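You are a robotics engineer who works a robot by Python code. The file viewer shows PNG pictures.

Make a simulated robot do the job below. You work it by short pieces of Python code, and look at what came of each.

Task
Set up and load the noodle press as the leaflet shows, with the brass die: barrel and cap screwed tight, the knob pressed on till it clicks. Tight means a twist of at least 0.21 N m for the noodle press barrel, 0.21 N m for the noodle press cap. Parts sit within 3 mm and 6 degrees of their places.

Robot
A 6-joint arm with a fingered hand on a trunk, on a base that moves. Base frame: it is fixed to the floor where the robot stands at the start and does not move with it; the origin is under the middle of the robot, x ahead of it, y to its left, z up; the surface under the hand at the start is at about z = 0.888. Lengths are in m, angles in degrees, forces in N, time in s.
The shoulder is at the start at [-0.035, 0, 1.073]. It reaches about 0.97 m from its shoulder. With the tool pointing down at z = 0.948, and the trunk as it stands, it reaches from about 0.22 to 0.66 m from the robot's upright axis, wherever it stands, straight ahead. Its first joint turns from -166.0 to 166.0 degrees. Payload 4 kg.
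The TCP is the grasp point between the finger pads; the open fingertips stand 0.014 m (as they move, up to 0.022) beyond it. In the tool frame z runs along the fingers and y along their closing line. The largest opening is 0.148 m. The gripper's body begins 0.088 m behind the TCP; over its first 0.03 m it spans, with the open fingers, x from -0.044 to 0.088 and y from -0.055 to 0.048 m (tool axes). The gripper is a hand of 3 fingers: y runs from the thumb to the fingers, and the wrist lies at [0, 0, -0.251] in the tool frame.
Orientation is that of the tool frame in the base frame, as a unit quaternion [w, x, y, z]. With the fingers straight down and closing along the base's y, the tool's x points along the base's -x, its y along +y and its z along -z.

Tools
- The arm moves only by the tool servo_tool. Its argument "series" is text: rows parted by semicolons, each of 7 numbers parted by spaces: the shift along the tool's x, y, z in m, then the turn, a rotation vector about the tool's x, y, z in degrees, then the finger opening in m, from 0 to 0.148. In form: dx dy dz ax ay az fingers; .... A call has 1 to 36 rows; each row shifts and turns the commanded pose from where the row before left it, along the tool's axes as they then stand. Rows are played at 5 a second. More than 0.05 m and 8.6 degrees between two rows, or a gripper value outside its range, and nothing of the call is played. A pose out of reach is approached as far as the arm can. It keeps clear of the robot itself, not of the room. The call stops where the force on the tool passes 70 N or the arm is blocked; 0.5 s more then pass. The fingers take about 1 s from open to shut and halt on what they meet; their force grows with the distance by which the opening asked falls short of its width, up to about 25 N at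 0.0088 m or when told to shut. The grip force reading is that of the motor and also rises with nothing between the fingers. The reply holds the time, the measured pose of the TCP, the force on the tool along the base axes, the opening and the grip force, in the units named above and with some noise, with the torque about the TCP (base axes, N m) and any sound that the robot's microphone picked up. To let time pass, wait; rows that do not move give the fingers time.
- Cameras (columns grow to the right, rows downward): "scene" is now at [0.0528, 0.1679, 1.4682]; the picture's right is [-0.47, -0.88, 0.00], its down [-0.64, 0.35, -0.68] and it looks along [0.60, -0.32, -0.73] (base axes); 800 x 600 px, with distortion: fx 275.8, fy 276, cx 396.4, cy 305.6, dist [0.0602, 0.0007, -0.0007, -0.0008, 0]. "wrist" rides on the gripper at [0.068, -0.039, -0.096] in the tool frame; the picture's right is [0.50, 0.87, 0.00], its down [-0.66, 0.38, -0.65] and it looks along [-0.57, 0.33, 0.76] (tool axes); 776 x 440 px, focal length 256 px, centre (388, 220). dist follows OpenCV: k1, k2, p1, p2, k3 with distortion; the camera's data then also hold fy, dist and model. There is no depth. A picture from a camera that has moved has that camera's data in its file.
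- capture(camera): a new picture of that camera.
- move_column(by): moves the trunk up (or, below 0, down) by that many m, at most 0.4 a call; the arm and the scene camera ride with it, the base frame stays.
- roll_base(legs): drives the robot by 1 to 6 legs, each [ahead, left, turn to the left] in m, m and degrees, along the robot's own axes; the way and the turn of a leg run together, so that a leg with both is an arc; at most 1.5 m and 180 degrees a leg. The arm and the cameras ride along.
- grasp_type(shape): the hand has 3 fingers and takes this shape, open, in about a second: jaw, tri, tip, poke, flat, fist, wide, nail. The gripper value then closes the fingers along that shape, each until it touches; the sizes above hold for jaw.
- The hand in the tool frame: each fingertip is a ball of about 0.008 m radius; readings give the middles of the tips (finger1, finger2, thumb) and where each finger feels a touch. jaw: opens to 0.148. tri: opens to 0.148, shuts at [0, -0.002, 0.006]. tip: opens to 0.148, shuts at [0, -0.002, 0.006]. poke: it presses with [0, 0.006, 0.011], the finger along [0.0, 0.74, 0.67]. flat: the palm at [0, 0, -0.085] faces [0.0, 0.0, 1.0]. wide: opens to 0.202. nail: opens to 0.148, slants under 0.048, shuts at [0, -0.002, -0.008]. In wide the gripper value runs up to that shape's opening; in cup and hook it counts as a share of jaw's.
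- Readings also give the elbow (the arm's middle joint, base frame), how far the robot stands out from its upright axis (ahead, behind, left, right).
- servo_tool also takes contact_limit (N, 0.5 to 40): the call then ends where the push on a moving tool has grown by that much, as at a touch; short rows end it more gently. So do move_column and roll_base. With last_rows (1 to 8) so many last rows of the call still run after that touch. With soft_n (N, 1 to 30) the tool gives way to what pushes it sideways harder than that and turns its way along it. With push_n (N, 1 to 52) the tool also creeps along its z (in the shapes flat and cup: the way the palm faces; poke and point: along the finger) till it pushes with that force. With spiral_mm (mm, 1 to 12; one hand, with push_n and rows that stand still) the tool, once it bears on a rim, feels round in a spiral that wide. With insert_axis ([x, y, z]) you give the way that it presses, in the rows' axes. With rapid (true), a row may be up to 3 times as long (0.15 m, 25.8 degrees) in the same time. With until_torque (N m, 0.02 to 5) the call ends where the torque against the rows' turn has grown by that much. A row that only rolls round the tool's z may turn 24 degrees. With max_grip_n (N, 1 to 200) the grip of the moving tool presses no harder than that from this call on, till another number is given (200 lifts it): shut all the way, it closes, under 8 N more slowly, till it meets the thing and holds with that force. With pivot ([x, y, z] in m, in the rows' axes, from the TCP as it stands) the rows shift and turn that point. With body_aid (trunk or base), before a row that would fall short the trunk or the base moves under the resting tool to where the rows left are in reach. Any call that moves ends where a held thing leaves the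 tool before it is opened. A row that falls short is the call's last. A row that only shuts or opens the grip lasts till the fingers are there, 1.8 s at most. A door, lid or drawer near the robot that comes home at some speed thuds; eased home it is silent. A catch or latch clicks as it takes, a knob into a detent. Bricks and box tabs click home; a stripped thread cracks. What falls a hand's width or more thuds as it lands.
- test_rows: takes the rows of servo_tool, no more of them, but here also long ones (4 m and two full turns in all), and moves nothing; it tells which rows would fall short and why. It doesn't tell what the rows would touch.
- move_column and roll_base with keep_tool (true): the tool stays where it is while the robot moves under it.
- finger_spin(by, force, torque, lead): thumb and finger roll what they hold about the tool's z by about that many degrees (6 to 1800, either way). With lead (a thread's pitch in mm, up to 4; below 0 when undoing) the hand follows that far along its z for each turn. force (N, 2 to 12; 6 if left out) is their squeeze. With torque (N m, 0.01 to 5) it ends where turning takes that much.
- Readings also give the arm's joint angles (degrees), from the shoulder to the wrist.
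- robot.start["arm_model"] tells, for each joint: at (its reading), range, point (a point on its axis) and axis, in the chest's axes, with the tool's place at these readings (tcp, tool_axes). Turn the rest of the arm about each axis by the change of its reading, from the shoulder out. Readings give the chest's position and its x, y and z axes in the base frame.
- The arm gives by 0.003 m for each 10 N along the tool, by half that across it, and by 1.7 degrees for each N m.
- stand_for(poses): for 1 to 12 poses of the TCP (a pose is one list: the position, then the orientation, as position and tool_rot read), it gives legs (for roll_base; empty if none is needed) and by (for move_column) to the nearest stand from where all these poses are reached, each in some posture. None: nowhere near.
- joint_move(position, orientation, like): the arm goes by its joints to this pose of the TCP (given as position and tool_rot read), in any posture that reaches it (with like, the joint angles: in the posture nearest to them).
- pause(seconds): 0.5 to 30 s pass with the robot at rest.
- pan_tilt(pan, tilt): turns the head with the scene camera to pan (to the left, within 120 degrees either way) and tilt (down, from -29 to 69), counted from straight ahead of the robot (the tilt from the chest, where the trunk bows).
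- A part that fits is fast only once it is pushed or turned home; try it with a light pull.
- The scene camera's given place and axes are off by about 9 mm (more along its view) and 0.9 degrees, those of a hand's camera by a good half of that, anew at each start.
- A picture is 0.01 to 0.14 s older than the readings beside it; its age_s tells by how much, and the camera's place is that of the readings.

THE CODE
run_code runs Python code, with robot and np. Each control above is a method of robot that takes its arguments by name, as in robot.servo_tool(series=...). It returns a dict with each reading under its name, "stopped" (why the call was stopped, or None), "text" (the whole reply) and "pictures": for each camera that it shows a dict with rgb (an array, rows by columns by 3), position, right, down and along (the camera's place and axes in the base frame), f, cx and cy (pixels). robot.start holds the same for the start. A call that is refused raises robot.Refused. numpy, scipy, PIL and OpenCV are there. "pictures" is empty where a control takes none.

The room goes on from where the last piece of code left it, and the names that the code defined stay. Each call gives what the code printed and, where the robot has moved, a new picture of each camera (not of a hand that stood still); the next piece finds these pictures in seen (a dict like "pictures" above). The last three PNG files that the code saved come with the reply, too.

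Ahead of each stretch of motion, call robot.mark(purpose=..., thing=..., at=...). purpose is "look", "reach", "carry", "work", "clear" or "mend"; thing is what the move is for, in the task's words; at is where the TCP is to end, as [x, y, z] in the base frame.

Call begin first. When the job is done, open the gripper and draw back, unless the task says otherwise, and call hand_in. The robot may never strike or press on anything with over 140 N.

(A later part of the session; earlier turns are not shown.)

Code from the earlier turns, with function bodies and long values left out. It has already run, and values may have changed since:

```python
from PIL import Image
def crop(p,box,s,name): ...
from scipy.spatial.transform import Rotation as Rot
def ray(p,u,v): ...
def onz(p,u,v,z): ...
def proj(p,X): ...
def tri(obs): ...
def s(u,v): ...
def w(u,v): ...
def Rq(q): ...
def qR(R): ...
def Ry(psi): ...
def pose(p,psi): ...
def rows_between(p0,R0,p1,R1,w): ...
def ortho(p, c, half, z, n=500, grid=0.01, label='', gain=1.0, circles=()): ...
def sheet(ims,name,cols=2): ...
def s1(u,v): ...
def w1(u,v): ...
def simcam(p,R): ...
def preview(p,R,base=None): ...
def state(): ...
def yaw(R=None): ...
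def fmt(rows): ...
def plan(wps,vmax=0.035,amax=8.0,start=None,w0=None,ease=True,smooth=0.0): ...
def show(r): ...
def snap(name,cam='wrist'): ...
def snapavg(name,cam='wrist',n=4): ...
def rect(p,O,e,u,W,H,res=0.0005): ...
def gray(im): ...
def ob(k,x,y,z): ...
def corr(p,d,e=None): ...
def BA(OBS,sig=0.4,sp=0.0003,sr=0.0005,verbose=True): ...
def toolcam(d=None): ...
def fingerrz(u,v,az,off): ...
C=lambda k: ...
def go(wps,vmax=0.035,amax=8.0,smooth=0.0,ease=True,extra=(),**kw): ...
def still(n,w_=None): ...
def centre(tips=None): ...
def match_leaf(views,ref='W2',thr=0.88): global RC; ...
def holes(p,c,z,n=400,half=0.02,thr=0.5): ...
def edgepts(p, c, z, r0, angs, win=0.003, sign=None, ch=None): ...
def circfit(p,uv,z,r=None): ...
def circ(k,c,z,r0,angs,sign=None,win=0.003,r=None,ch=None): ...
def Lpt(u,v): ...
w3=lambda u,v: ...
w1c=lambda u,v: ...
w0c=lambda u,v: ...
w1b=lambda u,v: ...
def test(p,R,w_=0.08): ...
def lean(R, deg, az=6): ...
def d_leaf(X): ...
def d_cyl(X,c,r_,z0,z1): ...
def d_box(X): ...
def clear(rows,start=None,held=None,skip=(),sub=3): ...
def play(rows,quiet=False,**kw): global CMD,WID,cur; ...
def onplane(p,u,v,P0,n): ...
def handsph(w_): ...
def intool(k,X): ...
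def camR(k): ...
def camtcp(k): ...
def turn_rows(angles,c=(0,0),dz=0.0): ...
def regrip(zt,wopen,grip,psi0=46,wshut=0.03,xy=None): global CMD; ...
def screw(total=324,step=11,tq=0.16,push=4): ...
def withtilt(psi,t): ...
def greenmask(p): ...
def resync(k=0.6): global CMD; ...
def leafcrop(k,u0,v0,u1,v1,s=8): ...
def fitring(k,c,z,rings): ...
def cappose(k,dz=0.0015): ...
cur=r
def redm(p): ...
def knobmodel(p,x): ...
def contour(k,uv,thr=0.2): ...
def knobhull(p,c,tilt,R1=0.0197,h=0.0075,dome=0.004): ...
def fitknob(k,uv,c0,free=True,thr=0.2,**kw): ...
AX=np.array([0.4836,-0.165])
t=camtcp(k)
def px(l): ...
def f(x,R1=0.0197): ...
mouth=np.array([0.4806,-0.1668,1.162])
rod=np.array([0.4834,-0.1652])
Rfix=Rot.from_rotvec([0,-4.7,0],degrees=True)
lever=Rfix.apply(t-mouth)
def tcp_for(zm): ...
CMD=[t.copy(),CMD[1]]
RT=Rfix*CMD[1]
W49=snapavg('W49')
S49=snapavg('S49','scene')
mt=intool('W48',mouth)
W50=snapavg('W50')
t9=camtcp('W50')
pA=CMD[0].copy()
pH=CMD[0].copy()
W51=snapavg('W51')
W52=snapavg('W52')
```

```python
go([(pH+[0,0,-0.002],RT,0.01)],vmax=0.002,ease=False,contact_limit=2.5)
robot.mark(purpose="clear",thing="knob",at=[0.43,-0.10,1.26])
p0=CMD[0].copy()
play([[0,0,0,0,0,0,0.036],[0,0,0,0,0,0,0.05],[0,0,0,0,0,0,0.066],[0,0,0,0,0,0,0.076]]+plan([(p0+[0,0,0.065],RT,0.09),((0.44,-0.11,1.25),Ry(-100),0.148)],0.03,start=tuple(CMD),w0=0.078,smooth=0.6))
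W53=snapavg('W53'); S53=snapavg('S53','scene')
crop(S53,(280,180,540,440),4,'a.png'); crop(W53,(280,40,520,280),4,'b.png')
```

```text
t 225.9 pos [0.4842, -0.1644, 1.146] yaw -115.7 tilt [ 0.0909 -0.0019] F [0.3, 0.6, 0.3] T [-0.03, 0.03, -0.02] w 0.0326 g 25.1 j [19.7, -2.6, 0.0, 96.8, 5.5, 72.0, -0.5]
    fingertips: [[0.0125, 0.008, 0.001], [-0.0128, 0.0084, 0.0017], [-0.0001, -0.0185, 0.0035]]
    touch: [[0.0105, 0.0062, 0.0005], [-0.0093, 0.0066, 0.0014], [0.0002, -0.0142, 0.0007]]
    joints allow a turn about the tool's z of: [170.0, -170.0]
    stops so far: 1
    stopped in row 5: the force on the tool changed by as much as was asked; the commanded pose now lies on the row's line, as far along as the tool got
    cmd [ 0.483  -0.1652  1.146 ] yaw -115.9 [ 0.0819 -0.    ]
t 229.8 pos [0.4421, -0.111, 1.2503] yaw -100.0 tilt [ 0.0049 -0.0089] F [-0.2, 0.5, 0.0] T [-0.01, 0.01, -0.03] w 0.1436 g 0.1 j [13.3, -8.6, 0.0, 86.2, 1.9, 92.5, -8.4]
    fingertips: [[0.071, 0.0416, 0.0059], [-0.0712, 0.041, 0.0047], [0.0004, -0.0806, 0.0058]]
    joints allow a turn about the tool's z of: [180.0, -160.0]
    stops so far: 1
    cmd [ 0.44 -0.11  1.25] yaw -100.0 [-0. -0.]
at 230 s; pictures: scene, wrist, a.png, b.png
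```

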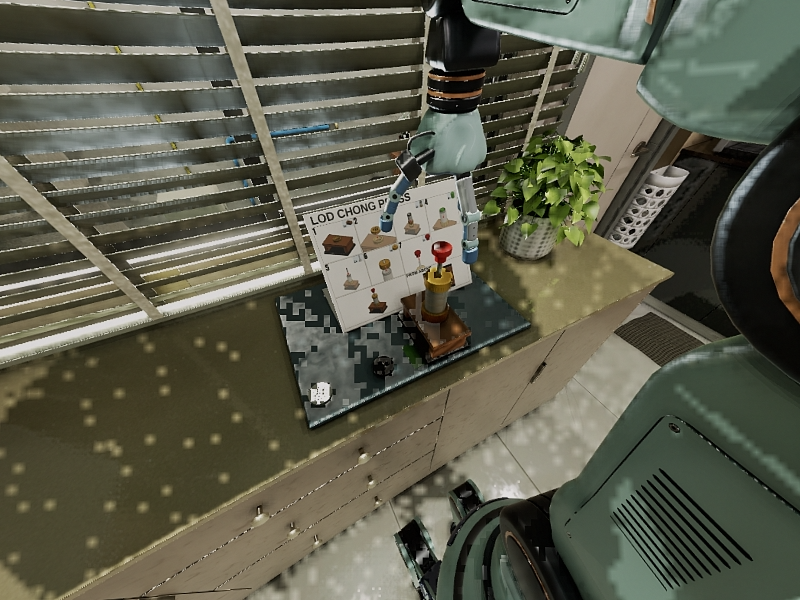

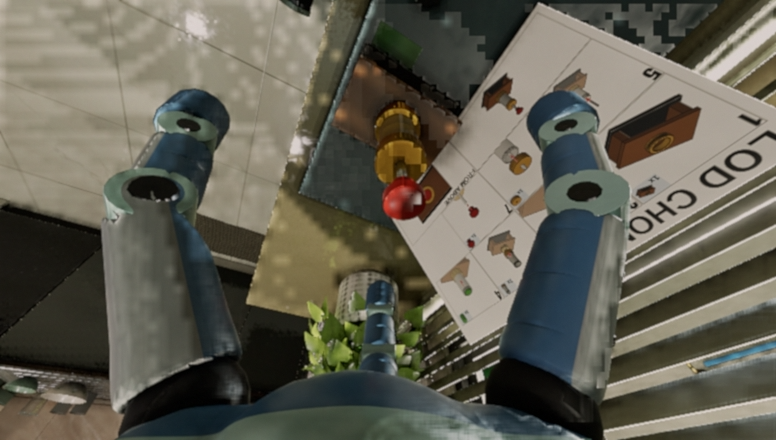

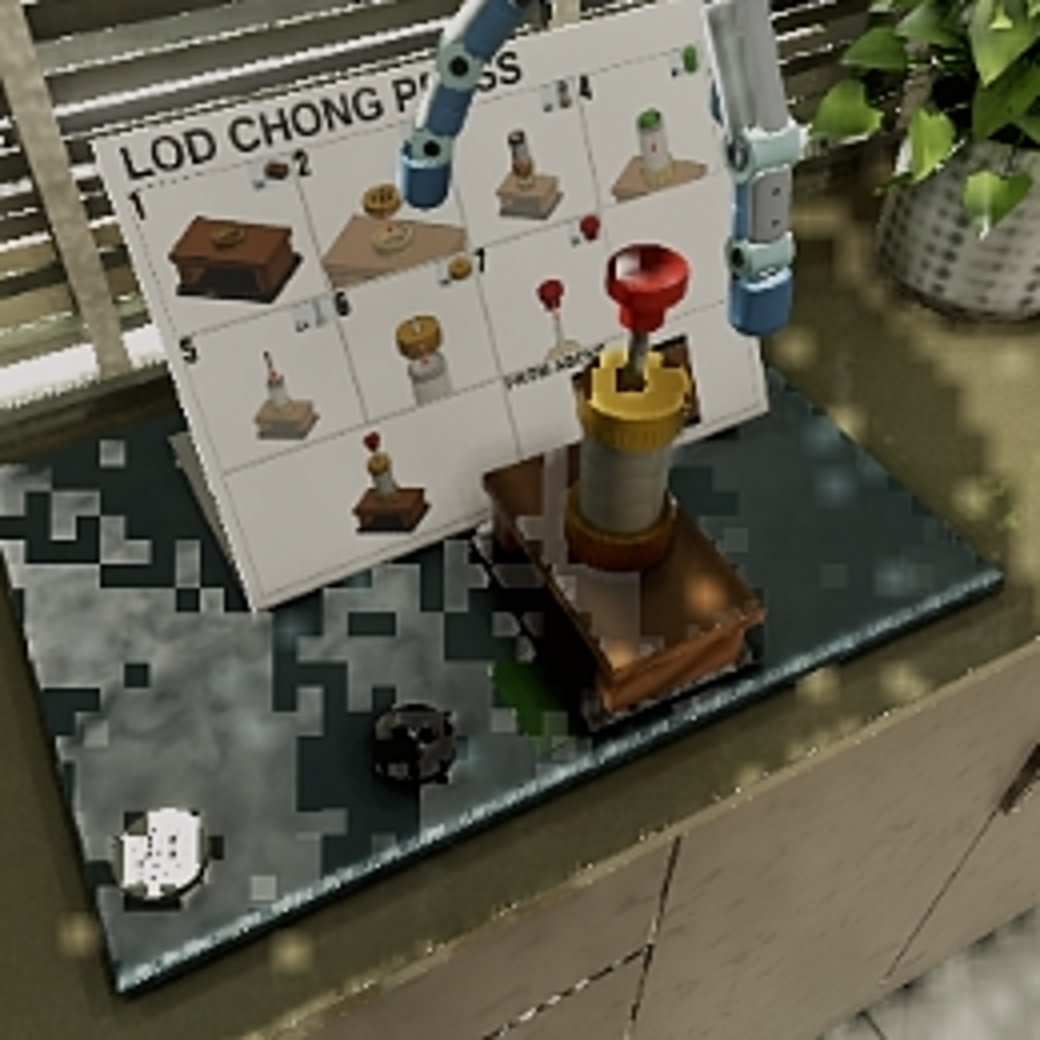

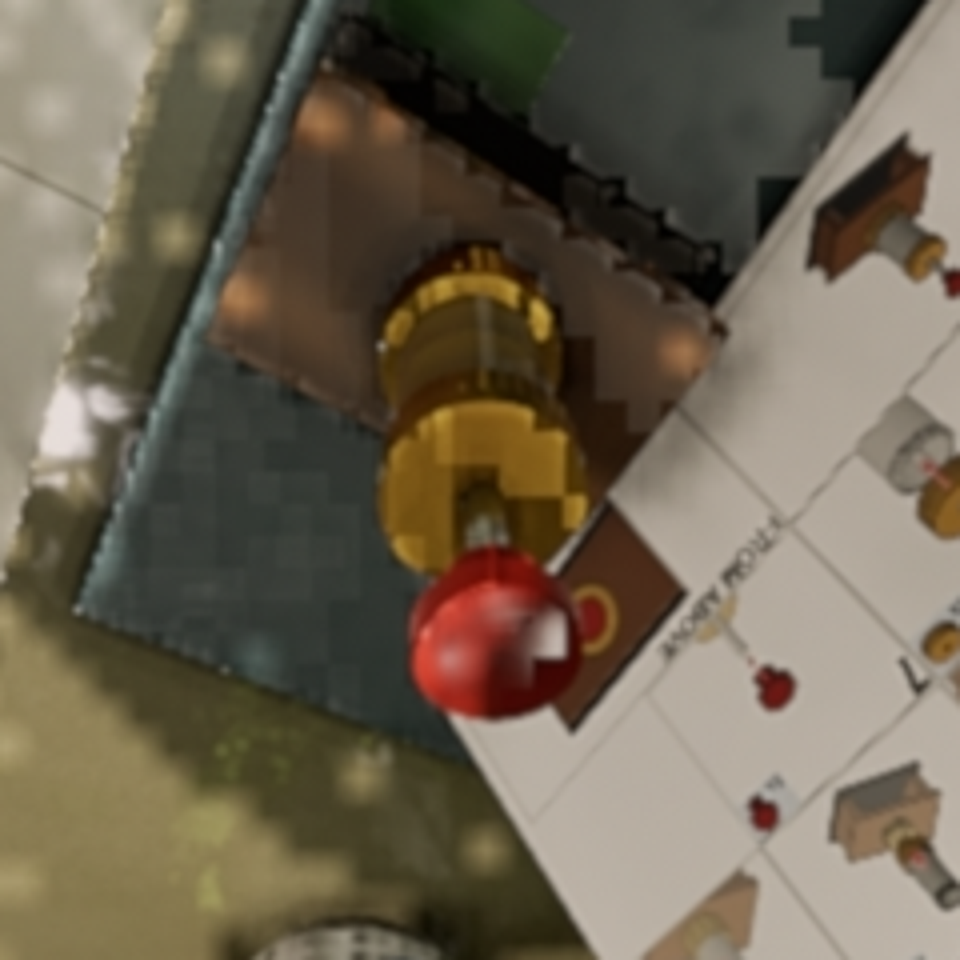

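Request:
hand_in()

```text
Handed in.
```

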